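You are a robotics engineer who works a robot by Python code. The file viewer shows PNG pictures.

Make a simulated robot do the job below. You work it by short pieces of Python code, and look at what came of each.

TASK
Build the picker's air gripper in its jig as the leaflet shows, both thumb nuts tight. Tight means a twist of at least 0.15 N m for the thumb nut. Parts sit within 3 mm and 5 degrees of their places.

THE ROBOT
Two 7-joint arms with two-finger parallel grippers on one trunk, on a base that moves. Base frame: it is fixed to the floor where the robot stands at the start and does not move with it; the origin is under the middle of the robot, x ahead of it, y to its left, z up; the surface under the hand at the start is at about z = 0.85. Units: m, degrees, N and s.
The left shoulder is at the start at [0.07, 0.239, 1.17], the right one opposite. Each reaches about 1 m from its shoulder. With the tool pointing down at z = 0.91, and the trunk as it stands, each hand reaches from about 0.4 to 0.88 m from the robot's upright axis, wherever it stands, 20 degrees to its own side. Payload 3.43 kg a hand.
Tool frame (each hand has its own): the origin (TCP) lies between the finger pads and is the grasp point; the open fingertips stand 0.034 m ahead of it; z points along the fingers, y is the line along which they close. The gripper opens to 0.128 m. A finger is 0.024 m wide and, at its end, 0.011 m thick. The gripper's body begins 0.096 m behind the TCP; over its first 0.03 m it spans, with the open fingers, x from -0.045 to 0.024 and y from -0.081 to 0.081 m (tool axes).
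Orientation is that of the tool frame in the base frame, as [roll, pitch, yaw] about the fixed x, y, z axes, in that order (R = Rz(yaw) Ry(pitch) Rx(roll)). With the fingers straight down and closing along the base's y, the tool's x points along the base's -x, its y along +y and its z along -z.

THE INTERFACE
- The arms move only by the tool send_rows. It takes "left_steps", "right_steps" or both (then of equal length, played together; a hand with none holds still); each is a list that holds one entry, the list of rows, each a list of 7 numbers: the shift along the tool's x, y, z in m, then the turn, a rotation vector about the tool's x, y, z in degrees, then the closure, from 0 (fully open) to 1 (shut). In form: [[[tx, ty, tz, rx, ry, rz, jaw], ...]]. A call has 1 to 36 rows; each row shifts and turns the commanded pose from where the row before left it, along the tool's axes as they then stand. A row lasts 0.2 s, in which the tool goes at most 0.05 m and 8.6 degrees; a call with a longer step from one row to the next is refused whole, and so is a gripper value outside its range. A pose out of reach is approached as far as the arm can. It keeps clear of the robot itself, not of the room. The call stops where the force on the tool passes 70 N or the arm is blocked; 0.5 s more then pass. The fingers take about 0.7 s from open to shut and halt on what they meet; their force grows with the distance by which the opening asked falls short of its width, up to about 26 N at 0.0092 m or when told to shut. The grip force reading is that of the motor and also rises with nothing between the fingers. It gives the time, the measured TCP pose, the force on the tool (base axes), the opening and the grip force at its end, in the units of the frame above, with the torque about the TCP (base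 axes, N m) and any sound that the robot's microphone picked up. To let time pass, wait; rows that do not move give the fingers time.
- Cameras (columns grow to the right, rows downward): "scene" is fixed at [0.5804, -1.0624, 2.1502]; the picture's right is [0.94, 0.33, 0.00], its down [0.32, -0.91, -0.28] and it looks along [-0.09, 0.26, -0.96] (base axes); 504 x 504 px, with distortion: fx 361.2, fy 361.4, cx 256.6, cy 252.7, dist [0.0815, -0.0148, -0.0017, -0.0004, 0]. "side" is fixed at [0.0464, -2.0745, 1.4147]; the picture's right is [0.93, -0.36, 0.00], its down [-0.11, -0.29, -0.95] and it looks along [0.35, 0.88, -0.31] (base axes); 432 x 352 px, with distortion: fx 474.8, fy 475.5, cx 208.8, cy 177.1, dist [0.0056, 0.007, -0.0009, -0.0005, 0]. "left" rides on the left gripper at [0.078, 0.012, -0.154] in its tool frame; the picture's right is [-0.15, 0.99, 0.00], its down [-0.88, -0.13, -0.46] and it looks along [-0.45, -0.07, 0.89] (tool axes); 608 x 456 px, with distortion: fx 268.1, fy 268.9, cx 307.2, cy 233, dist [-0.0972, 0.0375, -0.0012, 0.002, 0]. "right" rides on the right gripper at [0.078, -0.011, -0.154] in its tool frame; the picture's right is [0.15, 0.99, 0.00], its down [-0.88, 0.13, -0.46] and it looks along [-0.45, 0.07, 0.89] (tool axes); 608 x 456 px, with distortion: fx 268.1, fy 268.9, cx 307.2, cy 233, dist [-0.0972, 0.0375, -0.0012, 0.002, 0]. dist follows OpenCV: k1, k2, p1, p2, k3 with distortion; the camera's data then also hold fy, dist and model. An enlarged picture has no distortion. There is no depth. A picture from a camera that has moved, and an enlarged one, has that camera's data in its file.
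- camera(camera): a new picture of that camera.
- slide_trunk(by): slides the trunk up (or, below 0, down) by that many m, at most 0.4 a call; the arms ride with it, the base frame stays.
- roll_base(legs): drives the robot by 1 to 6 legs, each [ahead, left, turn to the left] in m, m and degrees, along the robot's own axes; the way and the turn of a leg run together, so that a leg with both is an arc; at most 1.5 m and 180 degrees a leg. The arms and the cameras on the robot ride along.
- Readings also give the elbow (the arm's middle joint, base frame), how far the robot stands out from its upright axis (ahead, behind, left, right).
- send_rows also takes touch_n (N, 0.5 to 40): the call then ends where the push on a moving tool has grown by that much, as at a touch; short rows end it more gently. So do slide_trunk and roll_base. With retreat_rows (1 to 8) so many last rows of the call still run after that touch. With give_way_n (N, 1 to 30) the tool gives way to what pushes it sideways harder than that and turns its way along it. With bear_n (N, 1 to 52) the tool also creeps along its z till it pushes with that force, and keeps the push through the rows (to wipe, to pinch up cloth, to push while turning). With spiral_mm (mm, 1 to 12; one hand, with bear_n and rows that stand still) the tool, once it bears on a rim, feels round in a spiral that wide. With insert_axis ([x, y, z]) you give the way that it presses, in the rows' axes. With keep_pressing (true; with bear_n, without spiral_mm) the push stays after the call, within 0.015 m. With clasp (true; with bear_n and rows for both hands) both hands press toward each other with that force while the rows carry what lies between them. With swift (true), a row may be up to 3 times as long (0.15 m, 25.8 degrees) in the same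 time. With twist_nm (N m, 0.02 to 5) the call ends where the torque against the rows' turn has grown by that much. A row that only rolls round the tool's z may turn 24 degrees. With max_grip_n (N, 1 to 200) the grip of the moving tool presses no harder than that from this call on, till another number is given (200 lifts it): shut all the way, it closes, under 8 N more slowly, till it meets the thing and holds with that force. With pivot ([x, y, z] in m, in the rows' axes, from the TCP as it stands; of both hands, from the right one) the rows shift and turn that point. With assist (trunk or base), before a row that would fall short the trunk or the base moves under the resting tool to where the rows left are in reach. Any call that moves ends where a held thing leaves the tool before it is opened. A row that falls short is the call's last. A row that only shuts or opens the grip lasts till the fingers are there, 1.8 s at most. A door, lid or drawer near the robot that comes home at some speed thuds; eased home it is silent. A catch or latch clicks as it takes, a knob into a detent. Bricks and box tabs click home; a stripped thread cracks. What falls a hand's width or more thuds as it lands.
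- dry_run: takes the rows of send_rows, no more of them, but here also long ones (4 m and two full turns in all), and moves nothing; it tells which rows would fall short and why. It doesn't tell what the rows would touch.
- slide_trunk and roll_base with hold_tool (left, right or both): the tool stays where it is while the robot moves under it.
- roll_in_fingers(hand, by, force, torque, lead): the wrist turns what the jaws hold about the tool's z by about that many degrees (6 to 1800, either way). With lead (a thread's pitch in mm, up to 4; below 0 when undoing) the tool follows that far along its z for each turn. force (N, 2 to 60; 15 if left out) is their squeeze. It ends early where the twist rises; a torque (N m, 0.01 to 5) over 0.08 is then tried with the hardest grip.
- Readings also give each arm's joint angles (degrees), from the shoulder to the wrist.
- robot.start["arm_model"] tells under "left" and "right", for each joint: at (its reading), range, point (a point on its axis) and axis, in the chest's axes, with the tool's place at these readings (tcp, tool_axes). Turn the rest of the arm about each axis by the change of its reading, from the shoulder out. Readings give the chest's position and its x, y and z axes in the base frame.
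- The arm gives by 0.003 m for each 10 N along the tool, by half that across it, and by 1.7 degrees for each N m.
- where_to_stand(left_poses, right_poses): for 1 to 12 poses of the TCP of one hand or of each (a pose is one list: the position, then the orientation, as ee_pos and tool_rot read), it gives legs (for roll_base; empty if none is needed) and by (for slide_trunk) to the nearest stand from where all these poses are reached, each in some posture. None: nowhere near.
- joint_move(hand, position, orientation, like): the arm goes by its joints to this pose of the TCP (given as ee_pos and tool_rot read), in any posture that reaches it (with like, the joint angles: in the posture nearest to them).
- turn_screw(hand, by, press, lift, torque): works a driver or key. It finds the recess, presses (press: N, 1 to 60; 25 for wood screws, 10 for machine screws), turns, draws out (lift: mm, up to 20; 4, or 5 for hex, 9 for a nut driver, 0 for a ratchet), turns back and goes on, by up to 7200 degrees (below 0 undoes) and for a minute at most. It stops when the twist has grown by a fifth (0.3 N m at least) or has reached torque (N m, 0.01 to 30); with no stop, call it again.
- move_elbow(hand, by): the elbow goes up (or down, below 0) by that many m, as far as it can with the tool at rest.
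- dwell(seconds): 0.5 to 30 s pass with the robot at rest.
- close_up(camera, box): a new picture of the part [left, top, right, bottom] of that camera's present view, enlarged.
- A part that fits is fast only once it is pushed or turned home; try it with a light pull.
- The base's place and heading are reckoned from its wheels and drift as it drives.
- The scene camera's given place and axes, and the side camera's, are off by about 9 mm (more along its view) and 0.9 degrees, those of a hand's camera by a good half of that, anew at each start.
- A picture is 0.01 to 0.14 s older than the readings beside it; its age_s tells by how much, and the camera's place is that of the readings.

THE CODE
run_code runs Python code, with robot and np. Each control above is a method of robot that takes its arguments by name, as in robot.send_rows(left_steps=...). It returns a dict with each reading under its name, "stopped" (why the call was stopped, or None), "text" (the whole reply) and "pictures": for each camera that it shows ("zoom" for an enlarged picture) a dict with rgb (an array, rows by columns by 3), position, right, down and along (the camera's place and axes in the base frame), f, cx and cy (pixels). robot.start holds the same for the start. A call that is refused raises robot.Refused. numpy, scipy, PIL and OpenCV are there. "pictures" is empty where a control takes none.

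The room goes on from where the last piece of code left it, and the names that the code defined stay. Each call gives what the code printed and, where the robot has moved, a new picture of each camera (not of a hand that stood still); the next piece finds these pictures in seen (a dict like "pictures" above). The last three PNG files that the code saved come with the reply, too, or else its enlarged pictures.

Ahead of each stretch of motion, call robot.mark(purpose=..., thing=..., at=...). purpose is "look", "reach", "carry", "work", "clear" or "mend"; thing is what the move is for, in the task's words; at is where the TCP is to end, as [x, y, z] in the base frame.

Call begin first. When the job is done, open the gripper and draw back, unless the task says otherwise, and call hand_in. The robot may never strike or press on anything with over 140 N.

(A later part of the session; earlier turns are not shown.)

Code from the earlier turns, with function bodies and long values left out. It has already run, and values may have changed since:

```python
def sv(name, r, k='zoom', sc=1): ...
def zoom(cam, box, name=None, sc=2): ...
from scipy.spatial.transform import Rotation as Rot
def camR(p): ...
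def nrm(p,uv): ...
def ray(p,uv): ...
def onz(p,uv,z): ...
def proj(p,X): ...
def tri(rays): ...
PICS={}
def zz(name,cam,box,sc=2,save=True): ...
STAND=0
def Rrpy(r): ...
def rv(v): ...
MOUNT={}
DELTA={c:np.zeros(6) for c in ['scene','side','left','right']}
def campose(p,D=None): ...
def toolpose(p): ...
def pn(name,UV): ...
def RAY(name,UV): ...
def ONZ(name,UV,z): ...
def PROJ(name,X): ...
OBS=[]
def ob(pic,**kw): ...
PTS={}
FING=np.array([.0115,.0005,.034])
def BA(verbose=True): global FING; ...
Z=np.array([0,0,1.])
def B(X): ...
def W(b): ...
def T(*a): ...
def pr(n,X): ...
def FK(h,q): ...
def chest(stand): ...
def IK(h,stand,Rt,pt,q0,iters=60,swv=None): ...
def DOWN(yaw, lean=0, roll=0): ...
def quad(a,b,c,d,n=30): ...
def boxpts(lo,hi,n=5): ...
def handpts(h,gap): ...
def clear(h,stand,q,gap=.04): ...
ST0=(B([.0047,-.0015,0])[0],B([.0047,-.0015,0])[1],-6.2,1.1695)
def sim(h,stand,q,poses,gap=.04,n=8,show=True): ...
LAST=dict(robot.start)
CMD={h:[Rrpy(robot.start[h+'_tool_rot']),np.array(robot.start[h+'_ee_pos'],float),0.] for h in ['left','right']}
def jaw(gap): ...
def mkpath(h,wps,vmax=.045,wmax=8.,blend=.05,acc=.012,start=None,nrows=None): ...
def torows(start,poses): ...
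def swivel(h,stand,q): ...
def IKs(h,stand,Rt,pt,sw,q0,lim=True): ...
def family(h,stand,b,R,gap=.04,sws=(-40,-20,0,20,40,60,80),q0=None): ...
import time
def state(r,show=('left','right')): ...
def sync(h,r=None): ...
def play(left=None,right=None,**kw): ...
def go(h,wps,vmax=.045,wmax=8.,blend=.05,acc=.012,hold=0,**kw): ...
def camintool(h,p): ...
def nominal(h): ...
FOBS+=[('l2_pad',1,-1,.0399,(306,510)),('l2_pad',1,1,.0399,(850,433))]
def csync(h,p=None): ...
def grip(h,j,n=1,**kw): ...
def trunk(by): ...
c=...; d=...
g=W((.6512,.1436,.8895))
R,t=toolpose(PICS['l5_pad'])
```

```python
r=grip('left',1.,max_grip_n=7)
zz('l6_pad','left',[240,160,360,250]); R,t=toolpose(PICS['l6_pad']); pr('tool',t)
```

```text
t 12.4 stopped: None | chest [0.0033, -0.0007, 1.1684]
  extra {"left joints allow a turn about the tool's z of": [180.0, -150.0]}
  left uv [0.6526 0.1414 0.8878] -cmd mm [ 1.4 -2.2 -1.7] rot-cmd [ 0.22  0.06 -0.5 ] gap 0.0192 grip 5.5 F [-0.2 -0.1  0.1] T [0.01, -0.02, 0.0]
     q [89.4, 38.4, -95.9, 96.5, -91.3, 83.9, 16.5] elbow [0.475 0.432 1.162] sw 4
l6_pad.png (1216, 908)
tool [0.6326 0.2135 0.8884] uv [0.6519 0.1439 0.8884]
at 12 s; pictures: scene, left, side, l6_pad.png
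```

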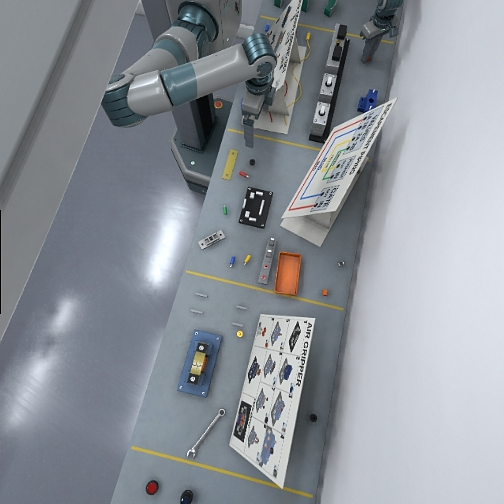

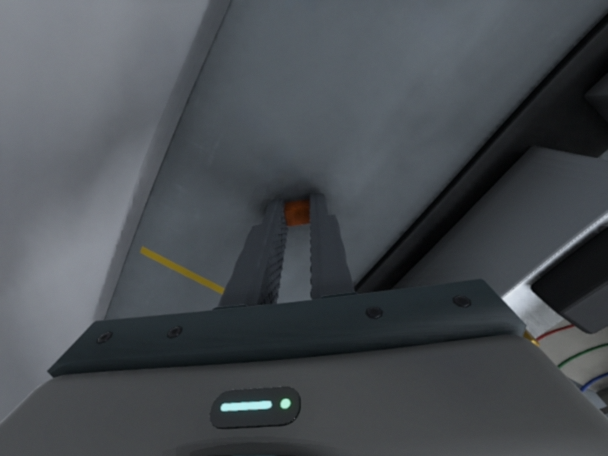

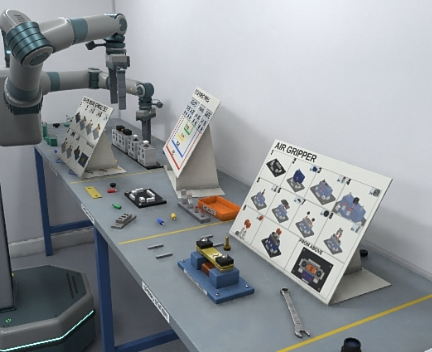

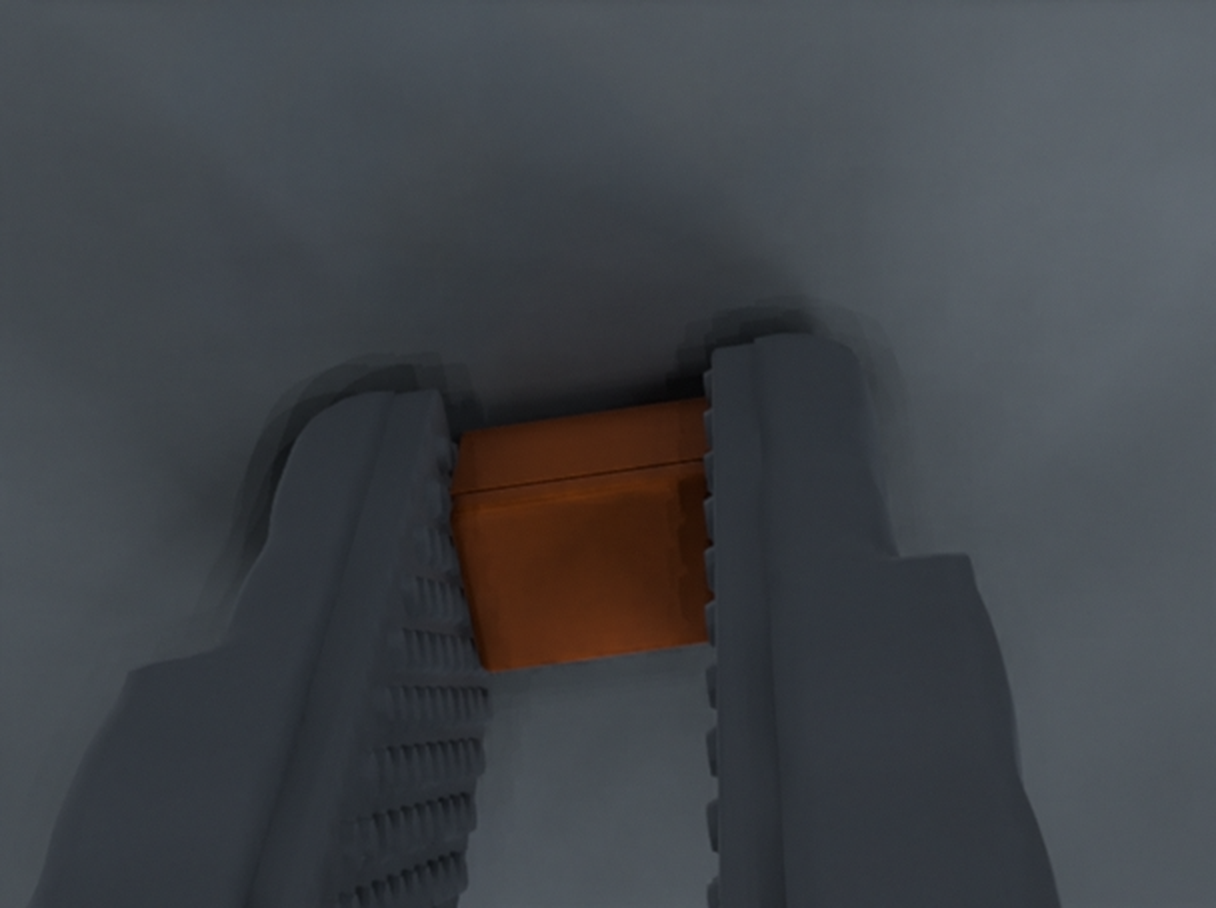

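```python
robot.mark(purpose='carry',thing='orange jaw pad',at=[float(x) for x in CMD['left'][1]+Z*.19])
r=trunk(.19)
def handpts(h,gap):
    sy=.012 if h=='left' else -.011
    a=np.linspace(0,2*np.pi,16,endpoint=False)
    fl=np.array([[.036*np.cos(t),.036*np.sin(t),z] for t in a for z in(-.135,-.155,-.175,-.2)])
    return np.vstack([boxpts((-.024,-.063,-.14),(.024,.063,-.096),7),boxpts((-.045,-.022,-.135),(-.024,.022,-.098)),fl,
        boxpts((.062,sy-.016,-.182),(.104,sy+.016,-.142)),boxpts((-.012,gap/2,-.096),(.012,gap/2+.017,0),4),boxpts((-.012,-gap/2-.017,-.096),(.012,-gap/2,0),4),
        boxpts((-.012,gap/2,0),(.012,gap/2+.011,.034),3),boxpts((-.012,-gap/2-.011,0),(.012,-gap/2,.034),3)])
UWALL=.768
csync('left'); csync('right'); CMD['right'][2]=0.
pl=mkpath('left',[(W((.60,.24,1.17)),),(np.array([.40,.40,1.21]),DOWN(90))])
prr=mkpath('right',[(W((.46,-.33,1.27)),DOWN(0)),(W((.66,-.10,1.13)),),(W((.695,-.074,1.05)),),(W((.697,-.074,.98)),)])
n=max(len(pl),len(prr)); print(len(pl),len(prr))
r=robot.dry_run(left_steps=[torows(CMD['left'],pl+[pl[-1]]*(n-len(pl)))],right_steps=[torows(CMD['right'],prr+[prr[-1]]*(n-len(prr)))]); print(r['text'])
```

```text
t 15.2 stopped: None | chest [0.0042, -0.0005, 1.3598]
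  left uv [0.6528 0.1423 1.0763] -cmd mm [ 1.6 -1.3 -3.2] rot-cmd [ 0.22  0.06 -0.5 ] gap 0.0194 grip 5.6 F [-0.3  0.4 -0.3] T [0.04, 0.0, 0.0]
     q [88.8, 38.4, -95.2, 96.5, -91.8, 84.2, 16.6] elbow [0.476 0.431 1.35 ] sw 4
  right uv [ 0.3253 -0.4675  1.3768] -cmd mm [ 0.4 -0.7 -0.9] rot-cmd [0. 0. 0.] gap 0.128 grip 0.1 F [ 1.1 -0.2  0.6] T [0.01, 0.01, -0.01]
     q [1.4, 116.0, 24.6, 122.0, -54.2, 95.9, -140.7] elbow [ 0.03  -0.623  1.56 ] sw 6
13 20
right hand would fall short: row 11, 12, 13, 14, 15, 16, 17, 18, 19 (row 11: joint 1, 2 at its end (1 is at the shoulder); short by 0.018 m and 0.0 degrees; another posture of the arm reaches the last pose; with assist the robot looks for a place from which the rows are in reach)
at 15 s; pictures: scene, right, left, side
```

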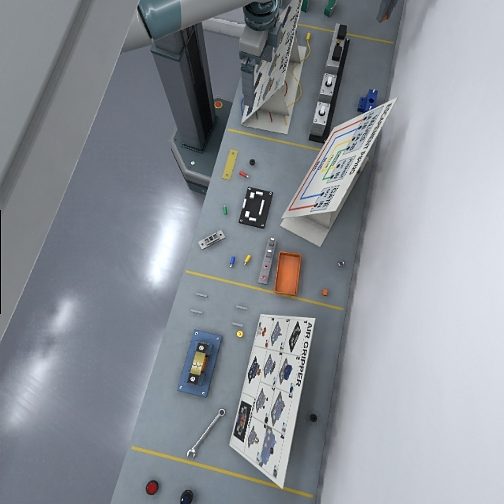

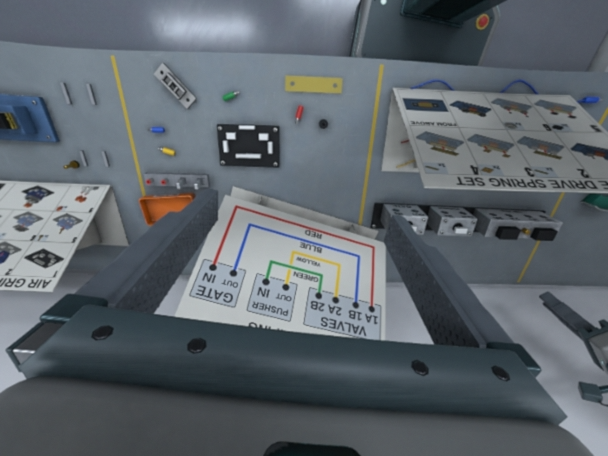

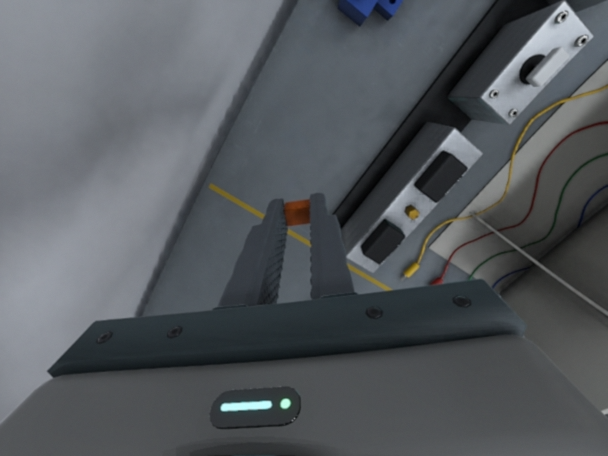

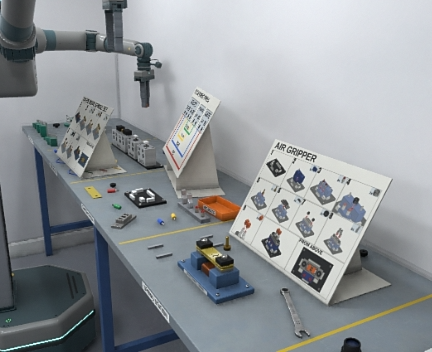

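```python
ST1=(ST0[0],ST0[1],-6.2,1.3598)
QR=np.array(LAST['right_joint angles']); QL=np.array(LAST['left_joint angles'])
def jpath(h,stand,q0,q1,gap=.128,n=10):
    Rc,pc=chest(stand)
    for s in np.linspace(0,1,n+1):
        q=q0+(q1-q0)*s; R,p,P,A=FK(h,q); c,el=clear(h,stand,q,gap)
        print('  %.1f'%s,B(Rc@p+pc).round(3),'tilt %.0f'%np.degrees(np.arccos(-R[2,2])),el.round(2),list(c.items())[:1])
for b in [(.56,-.2,1.26),(.6,-.12,1.2)]:
    q1,e=IKs('right',ST1,DOWN(0),W(b),12,np.array([85,20,-95,85,-85,90,-125.])); print(b,q1.round(0),e); jpath('right',ST1,QR,q1)
    sim('right',ST1,q1,[('via',(.68,-.08,1.1),DOWN(0)),('body',(.70,-.074,.915),DOWN(0)),('up',(.68,-.08,1.15),DOWN(0)),('mid',(.47,-.25,1.24),DOWN(0)),('mid2',(.37,-.5,1.15),DOWN(0)),('jig',(.358,-.604,.93),DOWN(0))],gap=.128)
sim('left',ST1,QL,[('via',(.6,.24,1.17),DOWN(132)),('park',tuple(B([.40,.40,1.21])),DOWN(90))],gap=.02)
```

```text
(0.56, -0.2, 1.26) [ 112.   32. -101.  102.  -71.   88. -118.] 2.139101547376358e-09
  0.0 [ 0.321 -0.464  1.381] tilt 0 [ 0.03 -0.62  1.56] [('hand-CH', 0.263)]
  0.1 [ 0.32  -0.493  1.353] tilt 9 [ 0.   -0.65  1.5 ] [('hand-CH', 0.262)]
  0.2 [ 0.332 -0.503  1.317] tilt 18 [ 0.   -0.67  1.44] [('hand-CH', 0.246)]
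  0.3 [ 0.357 -0.492  1.281] tilt 25 [ 0.02 -0.67  1.38] [('hand-CH', 0.219)]
  0.4 [ 0.392 -0.461  1.253] tilt 31 [ 0.07 -0.67  1.33] [('hand-CH', 0.188)]
  0.5 [ 0.431 -0.416  1.236] tilt 34 [ 0.13 -0.66  1.31] [('hand-CH', 0.164)]
  0.6 [ 0.468 -0.36   1.229] tilt 33 [ 0.19 -0.64  1.31] [('hand-CH', 0.152)]
  0.7 [ 0.498 -0.303  1.23 ] tilt 30 [ 0.26 -0.62  1.33] [('hand-CH', 0.14)]
  0.8 [ 0.521 -0.253  1.236] tilt 23 [ 0.32 -0.58  1.37] [('hand-CH', 0.152)]
  0.9 [ 0.541 -0.217  1.245] tilt 13 [ 0.36 -0.53  1.43] [('hand-ESC', 0.152)]
  1.0 [ 0.56 -0.2   1.26] tilt 0 [ 0.37 -0.48  1.5 ] [('hand-ESC', 0.149)]
via        [  96.   10. -105.   73.  -80.   78. -125.] err 0.000 elbow [ 0.46 -0.33  1.4 ] {'wrist-wall': 0.034, 'hand-wall': 0.043, 'fore-wall': 0.05} path ('wrist-wall', 0.034)
body       [  80.    3. -110.   55.  -86.   68. -133.] err 0.000 elbow [ 0.46 -0.28  1.28] {'wrist-wall': 0.015, 'hand-wall': 0.023, 'fore-wall': 0.03} path ('wrist-wall', 0.015)
up         [ 100.   10. -103.   73.  -77.   82. -125.] err 0.000 elbow [ 0.46 -0.33  1.43] {'wrist-wall': 0.034, 'hand-wall': 0.043, 'fore-wall': 0.05} path ('wrist-wall', 0.017)
mid        [ 114.   44. -101.  121.  -72.   86. -112.] err 0.000 elbow [ 0.32 -0.55  1.49] {'hand-CH': 0.128, 'hand-ESC': 0.202, 'wrist-wall': 0.242} path ('wrist-wall', 0.06)
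mid2       [ 111.   83. -109.  126.  -87.   90. -144.] err 0.000 elbow [ 0.08 -0.67  1.38] {'hand-CH': 0.153, 'hand-ESC': 0.18, 'hand-valve': 0.251} path ('hand-CH', 0.068)
jig        [  91.   83. -124.  107. -100.   59. -160.] err 0.000 elbow [ 0.08 -0.67  1.35] {'hand-ESC': 0.093, 'wrist-ESC': 0.168, 'fore-ESC': 0.18} path ('hand-ESC', 0.09)
(0.6, -0.12, 1.2) [ 104.   21.  -99.   94.  -77.   85. -115.] 8.85766255932077e-15
  0.0 [ 0.321 -0.464  1.381] tilt 0 [ 0.03 -0.62  1.56] [('hand-CH', 0.263)]
  0.1 [ 0.326 -0.497  1.347] tilt 10 [ 0.01 -0.65  1.49] [('hand-CH', 0.259)]
  0.2 [ 0.344 -0.507  1.304] tilt 20 [ 0.01 -0.67  1.42] [('hand-CH', 0.24)]
  0.3 [ 0.376 -0.494  1.261] tilt 28 [ 0.04 -0.67  1.36] [('hand-CH', 0.21)]
  0.4 [ 0.418 -0.457  1.225] tilt 34 [ 0.09 -0.67  1.31] [('hand-CH', 0.177)]
  0.5 [ 0.463 -0.4    1.201] tilt 37 [ 0.16 -0.65  1.28] [('hand-CH', 0.156)]
  0.6 [ 0.504 -0.331  1.189] tilt 37 [ 0.23 -0.62  1.27] [('hand-ESC', 0.137)]
  0.7 [ 0.536 -0.26   1.186] tilt 33 [ 0.3  -0.58  1.29] [('hand-ESC', 0.123)]
  0.8 [ 0.559 -0.196  1.187] tilt 25 [ 0.36 -0.53  1.33] [('hand-ESC', 0.117)]
  0.9 [ 0.578 -0.147  1.19 ] tilt 14 [ 0.41 -0.47  1.39] [('wrist-wall', 0.112)]
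  1.0 [ 0.6  -0.12  1.2 ] tilt 0 [ 0.43 -0.41  1.46] [('wrist-wall', 0.112)]
via        [  95.   10. -103.   73.  -82.   80. -125.] err 0.000 elbow [ 0.46 -0.33  1.39] {'wrist-wall': 0.034, 'hand-wall': 0.043, 'fore-wall': 0.05} path ('wrist-wall', 0.034)
body       [  79.    3. -108.   55.  -89.   69. -133.] err 0.000 elbow [ 0.46 -0.28  1.27] {'wrist-wall': 0.015, 'hand-wall': 0.023, 'fore-wall': 0.03} path ('wrist-wall', 0.015)
up         [  98.   10. -101.   73.  -79.   84. -125.] err 0.000 elbow [ 0.46 -0.34  1.42] {'wrist-wall': 0.034, 'hand-wall': 0.043, 'fore-wall': 0.05} path ('wrist-wall', 0.017)
mid        [ 111.   44.  -98.  121.  -73.   88. -111.] err 0.000 elbow [ 0.32 -0.55  1.48] {'hand-CH': 0.128, 'hand-ESC': 0.202, 'wrist-wall': 0.242} path ('wrist-wall', 0.06)
mid2       [ 107.   83. -105.  126.  -87.   91. -144.] err 0.000 elbow [ 0.08 -0.67  1.38] {'hand-CH': 0.153, 'hand-ESC': 0.18, 'hand-valve': 0.251} path ('hand-CH', 0.068)
jig        [  88.   83. -120.  107. -100.   59. -160.] err 0.000 elbow [ 0.08 -0.67  1.34] {'hand-ESC': 0.093, 'wrist-ESC': 0.168, 'fore-ESC': 0.18} path ('hand-ESC', 0.09)
via        [ 97.  53. -92. 108. -85.  92.  14.] err 0.000 elbow [0.41 0.52 1.39] {'hand-wall': 0.095, 'wrist-wall': 0.113, 'fore-wall': 0.13} path ('hand-wall', 0.051)
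park       [102.  79. -88. 133. -78.  99. -29.] err 0.000 elbow [0.25 0.63 1.39] {'hand-CH': 0.199, 'hand-valve': 0.25, 'hand-wall': 0.264} path ('hand-wall', 0.122)
at 15 s; pictures: none, as the robot has not moved
```

```python
robot.mark(purpose='carry',thing='orange jaw pad',at=[.40,.40,1.21])
r=play(left=pl)
def rpy(R): return [float(x) for x in Rot.from_matrix(R).as_euler('xyz',degrees=True)]
t=W((.6,-.12,1.2))
robot.mark(purpose='reach',thing='gripper body',at=[float(x) for x in W((.7,-.074,.912))])
r=robot.joint_move(hand='right',position=[float(x) for x in t],orientation=rpy(DOWN(0)),like=[104,21,-99,94,-77,85,-115])
CMD['right']=[DOWN(0),t,0.]; state(r); print(r['text'][:300])
```

```text
t 19.1 stopped: None | chest [0.0019, -0.0007, 1.3659]
  extra {"left joints allow a turn about the tool's z of": [140.0, -200.0]}
  left uv [0.4415 0.3541 1.2077] -cmd mm [ 0.7 -0.4 -2.3] rot-cmd [-0.1 -0.1  0.4] gap 0.0194 grip 5.7 F [ 0.1 -0.1 -0.4] T [-0.02, 0.0, 0.0]
     q [99.7, 79.2, -85.7, 133.4, -79.2, 98.5, -28.3] elbow [0.252 0.63  1.384] sw -7
t 25.5 stopped: None | chest [0.0045, 0.0021, 1.3658]
  left uv [0.44   0.3548 1.2067] -cmd mm [-0.9  0.3 -3.3] rot-cmd [-0.1 -0.1  0.6] gap 0.0194 grip 5.9 F [ 0.6 -1.3 -0.2] T [0.01, -0.03, 0.0]
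     q [98.2, 79.3, -83.9, 133.7, -79.1, 98.9, -27.9] elbow [0.249 0.632 1.384] sw -7
  right uv [ 0.5998 -0.1192  1.2007] -cmd mm [-0.2  0.8  0.7] rot-cmd [-0.   0.1  0.1] gap 0.128 grip 0.1 F [0.2 0.3 0. ] T [-0.01, -0.03, 0.03]
     q [102.3, 21.7, -96.7, 94.9, -78.9, 86.8, -114.0] elbow [ 0.426 -0.419  1.448] sw 9
time: 25.5
left_ee_pos: [0.3991, 0.4002, 1.2067]
left_tool_rot: [-179.9, -0.1, -83.2]
left_force: [0.7, -1.2, -0.2]
left_ft_torque: [0.01, -0.03, 0.0]
left_finger_gap: 0.0194
left_gripper_force: 5.9
left_joint angles: [98.2, 79.3, -83.9, 133.7, -79.1, 98.9, -27.9]
left_elbow: [0.1791, 0.6548, 1.3841
at 25 s; pictures: scene, right, left, side
```

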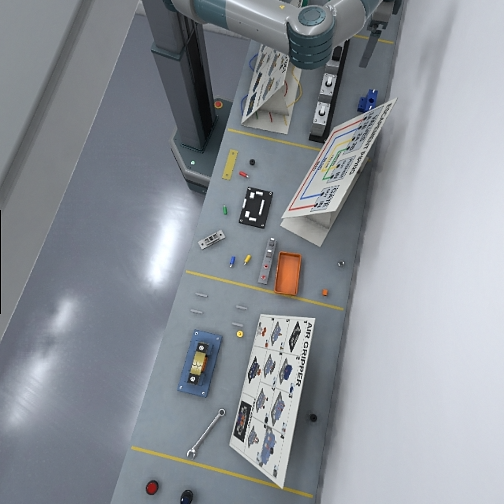

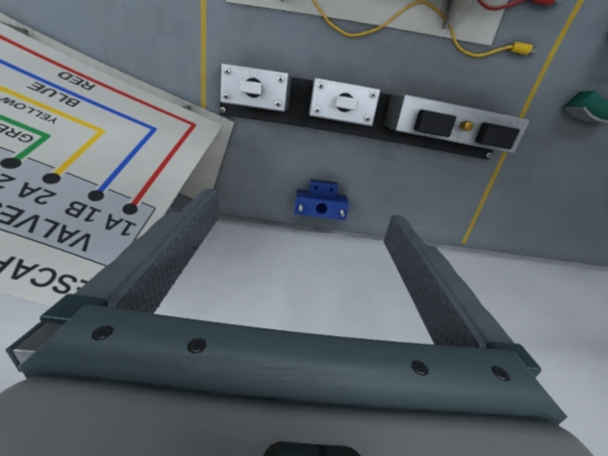

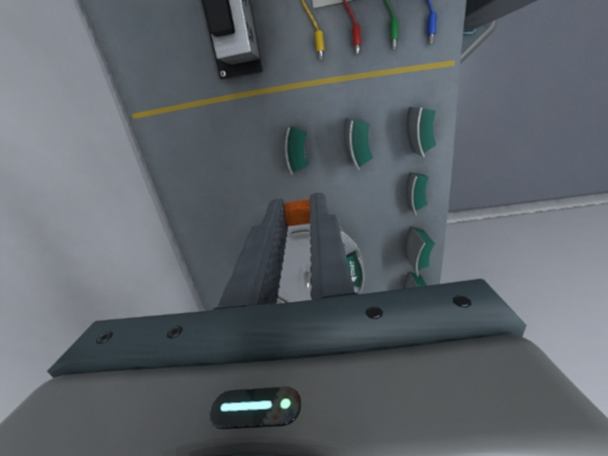

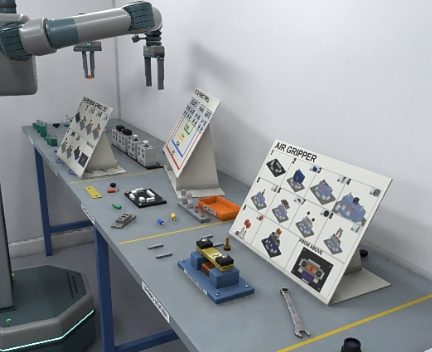

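```python
zz('r2_val','right',[205,50,445,230]); zz('r2_body','right',[270,165,372,241]); zz('d6','side',[110,0,190,65],2.5)
```

```text
r2_val.png (1216, 908)
r2_body.png (1216, 908)
d6.png (1080, 872)
at 25 s; pictures: r2_val.png, r2_body.png, d6.png
```

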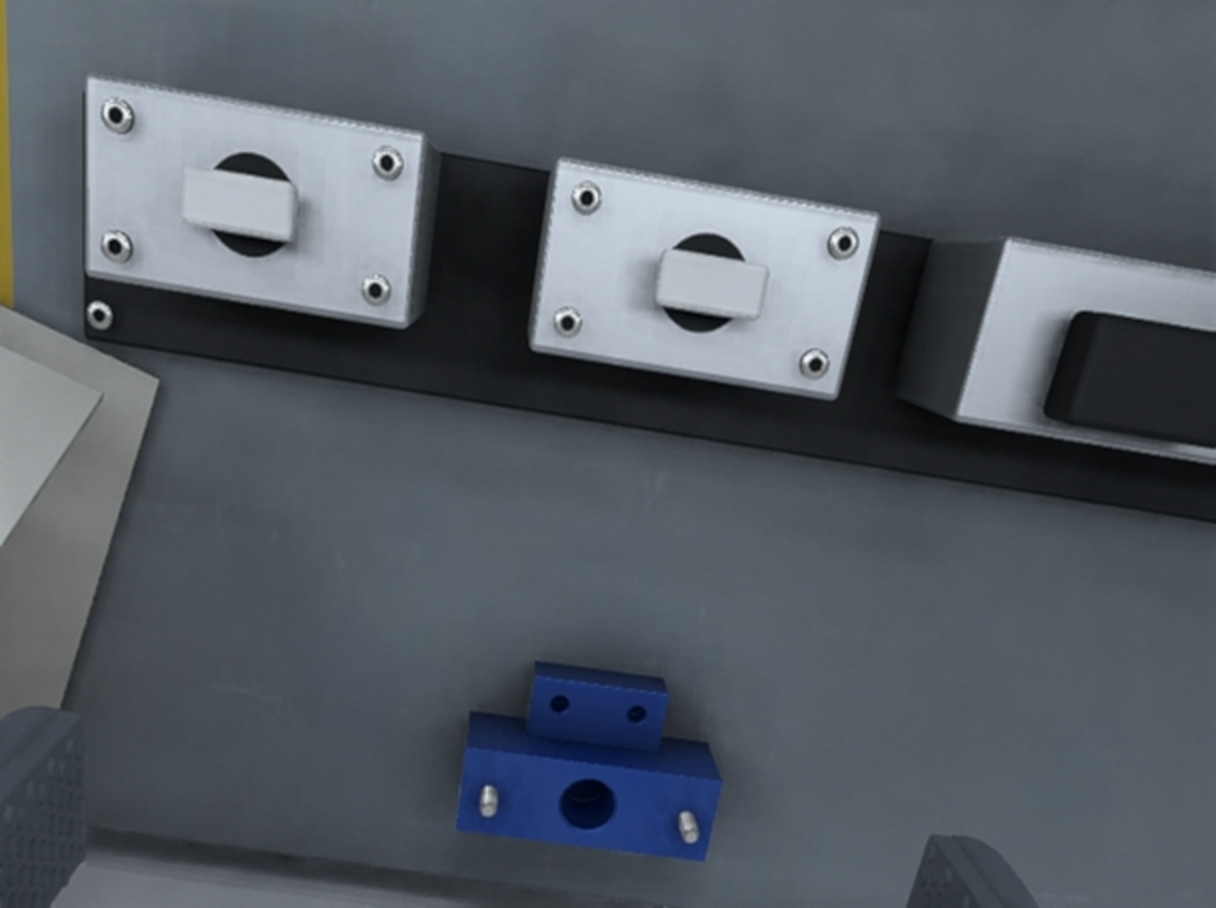

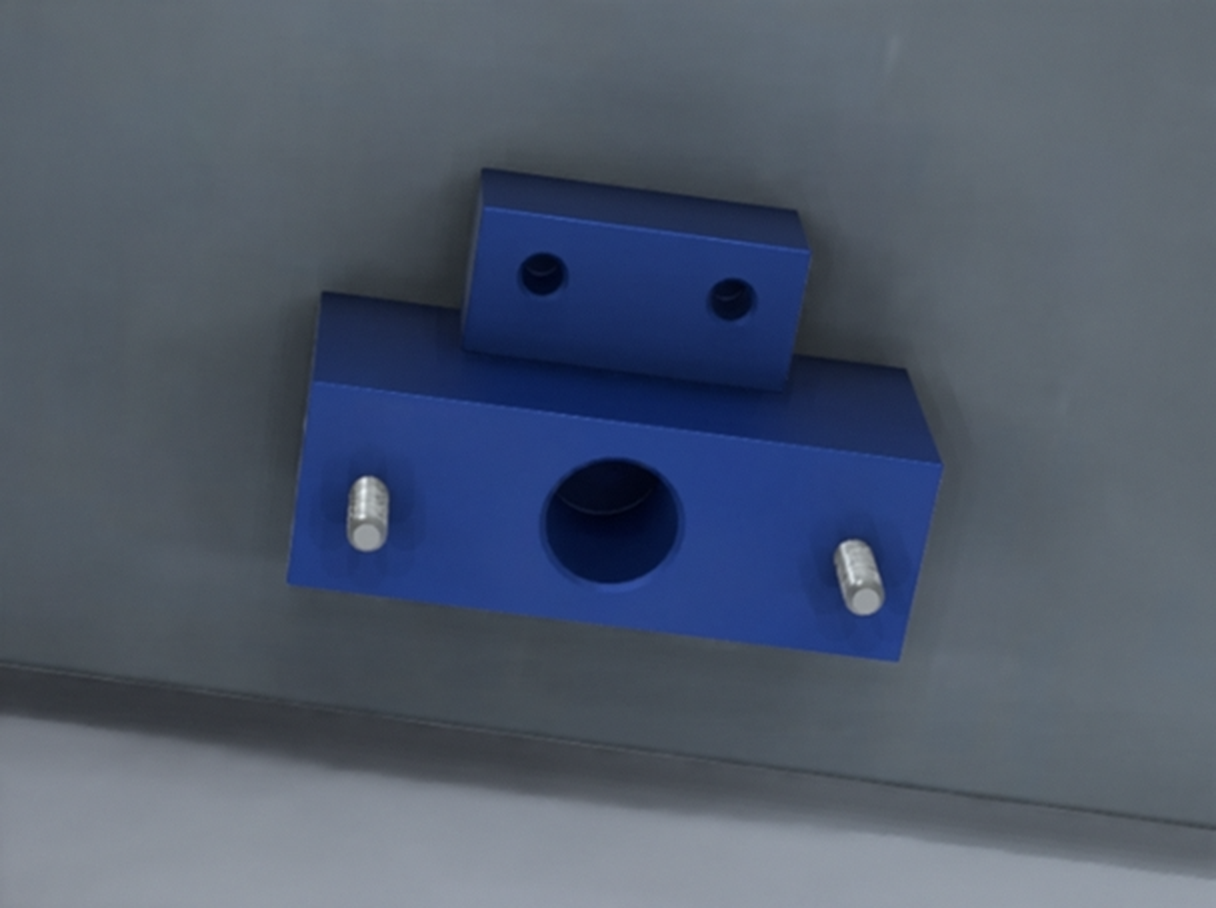

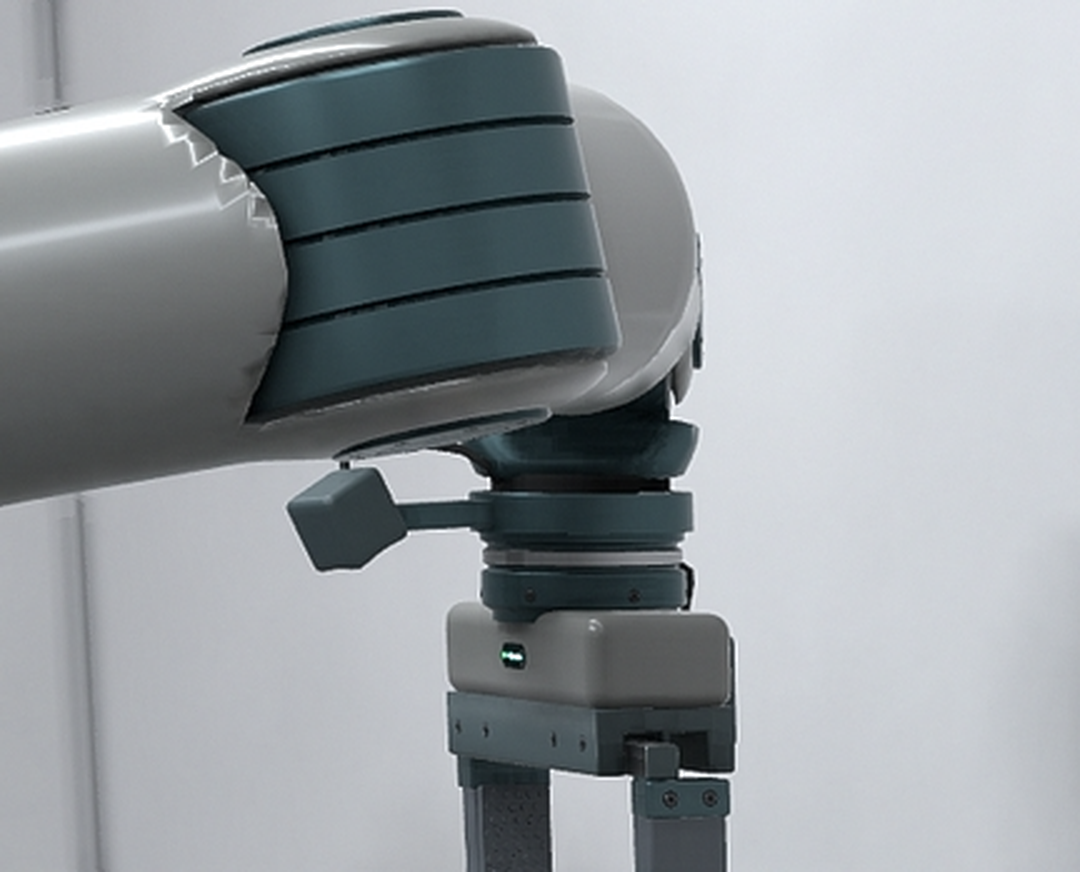

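```python
from scipy.sparse import lil_matrix
def shot(p): return (p['cam'],)+tuple(np.round(np.r_[p['position'],p['along']],4))
SHOT={}; STANDS={0:np.zeros(3)}; STC={0:np.zeros(3)}
def truemount(h,d=None):
    d=DELTA[h] if d is None else d; Rm,tm=MOUNT[h]; return Rm@rv(d[3:]), tm+Rm@d[:3]
def TOOL(p,s=None,st=None):
    if isinstance(p,str): p=PICS[p]
    R,t=toolpose(p); st=STANDS[p.get('stand',0)] if st is None else st; c=STC[p.get('stand',0)]
    Rs=rv(Z*st[2]); R=Rs@R; t=c+Rs@(t-c)+np.r_[st[:2],0]
    s=SHOT.get(shot(p),np.zeros(6)) if s is None else s
    return rv(s[3:])@R, t+s[:3]
def campose(p,d=None,s=None,st=None):
    d=DELTA[p['cam']] if d is None else d
    if p['cam'] in('scene','side'):
        R=camR(p); return R@rv(d[3:]), np.array(p['position'])+R@d[:3]
    Rt,pt=TOOL(p,s,st); Rm,tm=truemount(p['cam'],d); return Rt@Rm, pt+Rt@tm
SAMEZ=[['jFL','jBL','jFR','jBR'],['g1','g2','g3','g4','p1','p2','p3','p4'],['stL','stR'],['hL','hR','bPL','bPR'],['bore','bTFL','bTBL','bTFR','bTBR'],['cvL','cvR'],['fit1','fit2'],['yhL','yhR'],['pdA','pdB','pdC','pdD','qA','qB','qC','qD'],['bBFL','bBFR','bPBL','bPBR','yl2','pdAb','qAb']]
TOBS2=[('d_val','R0',(0,-.072,.034),(320,286)),('d_val','R0',(0,.064,.034),(242,228)),('d_val','L0',(0,-.072,.034),(643,339)),('d_val','L0',(0,.064,.034),(562,292))]
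def BA(verbose=True,thr=2):
    global FING
    from collections import Counter
    cnt=Counter(k for _,k,_ in OBS); names=[k for k in cnt if cnt[k]>1]; idx={n:i for i,n in enumerate(names)}
    pics=sorted({pc for pc,k,_ in OBS if cnt[k]>1}|{t[0] for t in TOBS2}|{t[1] for t in TOBS2})
    shots=sorted({shot(PICS[pc]) for pc in pics if PICS[pc]['cam'] in('left','right')}); sts=[s for s in STANDS if s]
    cams=list(DELTA); o_sh=27; o_st=o_sh+6*len(shots); o_pt=o_st+3*len(sts)
    X0=np.array([PTS[n] if n in PTS else tri([RAY(pc,uv) for pc,k,uv in OBS if k==n])[0] for n in names])
    x0=np.r_[np.concatenate([DELTA[c] for c in cams]),FING,np.concatenate([SHOT.get(s,np.zeros(6)) for s in shots]),np.concatenate([STANDS[s] for s in sts]+[np.zeros(0)]),X0.ravel()]
    def cols(pc):
        p=PICS[pc]; i=cams.index(p['cam']); c=list(range(6*i,6*i+6))
        if p['cam'] in('left','right'):
            j=shots.index(shot(p)); c+=list(range(o_sh+6*j,o_sh+6*j+6))
            if p.get('stand',0): k=sts.index(p['stand']); c+=list(range(o_st+3*k,o_st+3*k+3))
        return c
    C={pc:cols(pc) for pc in pics}
    G={pc:[(idx[k],pn(pc,uv)[:2],k) for q,k,uv in OBS if q==pc and cnt[k]>1] for pc in pics}
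    fo=[(PICS[pc],sx,sy,g,pn(pc,uv)[:2]) for pc,sx,sy,g,uv in FOBS]; to=[(pc,hp,np.array(x),pn(pc,uv)[:2]) for pc,hp,x,uv in TOBS2]
    sz=[[idx[n] for n in g if n in idx] for g in SAMEZ]; sz=[g for g in sz if len(g)>1]
    def cp(pc,x):
        v=x[C[pc]]; return campose(PICS[pc],v[:6],v[6:12] if len(v)>6 else None,v[12:15] if len(v)>12 else np.zeros(3))
    blocks=[]
    for pc in pics:
        if not G[pc]: continue
        I=np.array([g[0] for g in G[pc]]); N=np.array([g[1] for g in G[pc]]); w=PICS[pc]['f']*PICS[pc]['sc']/1.5
        def f(x,pc=pc,I=I,N=N,w=w):
            R,t=cp(pc,x); c=(x[o_pt:].reshape(-1,3)[I]-t)@R; return ((c[:,:2]/c[:,2:]-N)*w).ravel()
        blocks.append((f,C[pc]+[o_pt+3*i+k for i in I for k in range(3)],pc))
    for p,sx,sy,g,n in fo:
        i=cams.index(p['cam'])
        def f(x,p=p,sx=sx,sy=sy,g=g,n=n,i=i):
            Rm,tm=truemount(p['cam'],x[6*i:6*i+6]); F=x[24:27]; c=(np.array([sx*F[0],sy*(g/2+F[1]),F[2]])-tm)@Rm; return (c[:2]/c[2]-n)*p['f']*p['sc']/3
        blocks.append((f,list(range(6*i,6*i+6))+[24,25,26],'fing'))
    for pc,hp,xx,n in to:
        def f(x,pc=pc,hp=hp,xx=xx,n=n):
            R,t=cp(pc,x); v=x[C[hp]]; Rt,pt=TOOL(PICS[hp],v[6:12],v[12:15] if len(v)>12 else np.zeros(3)); c=(Rt@xx+pt-t)@R; return (c[:2]/c[2]-n)*PICS[pc]['f']*PICS[pc]['sc']/4
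        blocks.append((f,C[pc]+C[hp][6:],'tip'))
    for g in sz:
        cc=[o_pt+3*i+2 for i in g]; blocks.append((lambda x,cc=cc:(x[cc]-x[cc].mean())/.0003,cc,'z'))
    sig=np.r_[np.concatenate([np.r_[.006,.006,.012,[np.radians(.6)]*3]*(1 if c in('scene','side') else .55) for c in cams]),.0006,.0005,.0005,np.tile(np.r_[[.001]*3,[np.radians(.15)]*3],len(shots)),np.tile([.03,.03,.05],len(sts))]
    mu=np.zeros(o_pt); mu[24:27]=[.0115,.0005,.034]; x=x0.copy()
    for it in range(12):
        H=np.zeros((len(x),len(x))); b=np.zeros(len(x)); H[:o_pt,:o_pt]=np.diag(1/sig**2); b[:o_pt]=(x[:o_pt]-mu)/sig**2; RES=[]
        for f,cc,tag in blocks:
            cc=sorted(set(cc)); r0=f(x); J=np.zeros((len(r0),len(cc)))
            for k,c in enumerate(cc):
                x[c]+=1e-6; J[:,k]=(f(x)-r0)/1e-6; x[c]-=1e-6
            w=1/np.sqrt(1+(r0/2)**2); H[np.ix_(cc,cc)]+=J.T@(J*w[:,None]); b[cc]+=J.T@(r0*w); RES.append((tag,r0))
        dx=np.linalg.solve(H+1e-3*np.eye(len(x)),-b); x+=dx
        if np.abs(dx).max()<2e-5: break
    for i,c in enumerate(cams): DELTA[c]=x[6*i:6*i+6].copy()
    FING=x[24:27].copy()
    for j,s in enumerate(shots): SHOT[s]=x[o_sh+6*j:o_sh+6*j+6].copy()
    for k,s in enumerate(sts): STANDS[s]=x[o_st+3*k:o_st+3*k+3].copy()
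    for n in names: PTS[n]=x[o_pt:].reshape(-1,3)[idx[n]].copy()
    if verbose:
        sd=np.sqrt(np.diag(np.linalg.inv(H+1e-3*np.eye(len(x)))))
        for i,c in enumerate(cams): print(c,(DELTA[c][:3]*1000).round(1),np.degrees(DELTA[c][3:]).round(2),'sd',(sd[6*i:6*i+3]*1000).round(1),np.degrees(sd[6*i+3:6*i+6]).round(2))
        print('fing',FING,'rms',np.sqrt(np.mean(np.concatenate([r for t,r in RES])**2)).round(2),'it',it,'stands',{s:(STANDS[s]*[1000,1000,57.3]).round(2) for s in sts})
        if verbose>1:
            for s in shots: print('  shot',s[0],np.array(s[1:4]),(SHOT[s][:3]*1000).round(1),np.degrees(SHOT[s][3:]).round(2))
        for t,r in RES:
            if t in G:
                for g,e in zip(G[t],r.reshape(-1,2)):
                    if np.hypot(*e)>thr: print('  big',t,g[2],e.round(1))
        print('fing res',np.concatenate([r for t,r in RES if t in('fing','tip')]).round(1))
ob('r2_val',g1=(116,114),g2=(116,245),g3=(387,162),g4=(375,289),p1=(586,197),p2=(567,321),p3=(843,242),p4=(814,363),vb=(99,315),escBL=(103,396))
ob('r2_body',stR=(367,536),stL=(866,601),bore=(612,523),hR=(543,274),hL=(732,299),bTFL=(942,463),bTBL=(899,661),bTFR=(313,380),bTBR=(287,582),bPL=(809,251),bPR=(484,207),bBFL=(907,368),bBFR=(322,291),bPBL=(798,210),bPBR=(483,168))
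ob('l_val',bTFR=(641,754),bTBR=(661,827),bBFR=(635,710),bPR=(680,661),bPBR=(676,644),bPBL=(802,613))
FOBS+=[('l5_pad',1,-1,.0293,(378,400)),('l5_pad',1,1,.0293,(777,341)),('l6_pad',1,-1,.0192,(440,390)),('l6_pad',1,1,.0192,(712,350))]
t0=time.time(); BA(2); print(time.time()-t0)
for n in ['stL','stR','bore','hL','hR','bTFL','bTBL','bTFR','bTBR','bPL','bPR','bBFL','bBFR','bPBL','bPBR','pdA','jFL','jBL','jFR','jBR','nut1']: print(n,B(PTS[n]))
pr('tool',TOOL('r2_body')[1])
```

```text
scene [ 8.4  5.3 14.4] [-0.94  0.54 -0.54] sd [3.1 3.3 3.2] [0.13 0.13 0.09]
side [10.6 -1.1  5.3] [0.66 0.26 0.36] sd [3.1 2.2 5.1] [0.07 0.09 0.16]
left [ 7.3  2.3 -5.5] [ 0.04 -0.26  0.01] sd [0.5 0.6 0.6] [0.15 0.14 0.08]
right [ 1.5 -4.2  2.1] [-0.2   0.19 -0.05] sd [0.5 0.6 0.6] [0.15 0.13 0.08]
fing [0.0117 0.0009 0.034 ] rms 0.46 it 3 stands {}
  shot left [ 0.5105 -0.0495  1.2501] [-0.2 -0.9 -0.6] [-0.09  0.1  -0.01]
  shot left [0.647  0.1344 1.0998] [ 0.7 -0.8 -0.3] [-0.02 -0.04  0.01]
  shot left [0.655  0.0563 1.0893] [ 0.3  0.  -1. ] [ 0.01 -0.01 -0.07]
  shot left [0.6563 0.0539 1.0469] [ 0.6 -0.1  0.2] [0.02 0.05 0.03]
  shot right [ 0.2986 -0.4408  1.3417] [-0.7  0.9  1.1] [-0.04 -0.02  0.  ]
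  shot right [ 0.5353 -0.0752  1.3526] [-1.2  1.   0.8] [ 0.11 -0.02  0.02]
  big l3_full bTFL [-1.9 -1.5]
  big l_val stL [0.9 2.2]
  big s4 qB [ 0.1 -2.1]
fing res [ 0.1  0.4 -0.6  0.8  0.  -0.   0.3  0.7  0.2  0.9  0.1 -1.  -0.6 -0.  -0.  -0.1  0.9 -0.1 -0.5 -0.2 -0.7 -0.6  0.7 -0.2  0.3 -0.4  0.2 -0.   0.7
 -0.2  0.6  0.3  0.2 -0.   0.3 -0.1]
0.7589702606201172
stL [ 0.6996 -0.0362  0.9103]
stR [ 0.7002 -0.112   0.9104]
bore [ 0.6996 -0.074   0.8934]
hL [ 0.6683 -0.0596  0.8717]
hR [ 0.6686 -0.0895  0.8716]
bTFL [ 0.6823 -0.0257  0.8933]
bTBL [ 0.716  -0.025   0.8934]
bTFR [ 0.6834 -0.1229  0.8934]
bTBR [ 0.7169 -0.1225  0.8933]
bPL [ 0.6587 -0.0489  0.8715]
bPR [ 0.6593 -0.1002  0.8716]
bBFL [ 0.6822 -0.0256  0.8512]
bBFR [ 0.6833 -0.1229  0.8512]
bPBL [ 0.6584 -0.0488  0.8512]
bPBR [ 0.6591 -0.1001  0.8512]
pdA [0.6402 0.0516 0.8666]
jFL [ 0.318  -0.5379  0.8642]
jBL [ 0.3998 -0.5379  0.8641]
jFR [ 0.3182 -0.6696  0.8642]
jBR [ 0.3999 -0.6694  0.8641]
nut1 [ 0.3008 -0.4258  0.8659]
tool [ 0.6104 -0.0539  1.1995] uv [ 0.601  -0.1195  1.1995]
at 25 s; pictures: none, as the robot has not moved
```

```python
def csync(h,p=None):
    if p is None:
        p=dict(robot.camera(camera=h)['pictures'][h]); p['cam']=h; p['stand']=STAND
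    R,t=TOOL(p); CMD[h][0]=R; CMD[h][1]=t; return R,t
csync('right','r2_body')
g=W((.6985,-.074,.9045))
robot.mark(purpose='reach',thing='gripper body',at=[float(x) for x in g])
r=go('right',[(W((.692,-.076,1.07)),DOWN(.6),jaw(.12)),(g+Z*.06,),(g,None,jaw(.116))],acc=.006,blend=.06,hold=1)
zz('r3_body','right',[200,150,410,308]); pr('tool',TOOL('r3_body')[1])
```

```text
t 28.8 stopped: None | chest [0.0044, 0.0022, 1.3659]
  extra {"right joints allow a turn about the tool's z of": [300.0, -30.0]}
  right uv [ 0.6973 -0.0731  0.9063] -cmd mm [-1.2  0.9  1.8] rot-cmd [-0.3 -0.  -0.3] gap 0.1161 grip 0.2 F [ 0.1 -0.1 -0.6] T [0.02, 0.01, 0.0]
     q [77.4, 4.0, -105.4, 56.6, -92.3, 69.6, -131.7] elbow [ 0.457 -0.291  1.265] sw 10
r3_body.png (1216, 908)
tool [0.7018 0.0008 0.9051] uv [ 0.6977 -0.075   0.9051]
at 29 s; pictures: scene, right, side, r3_body.png
```

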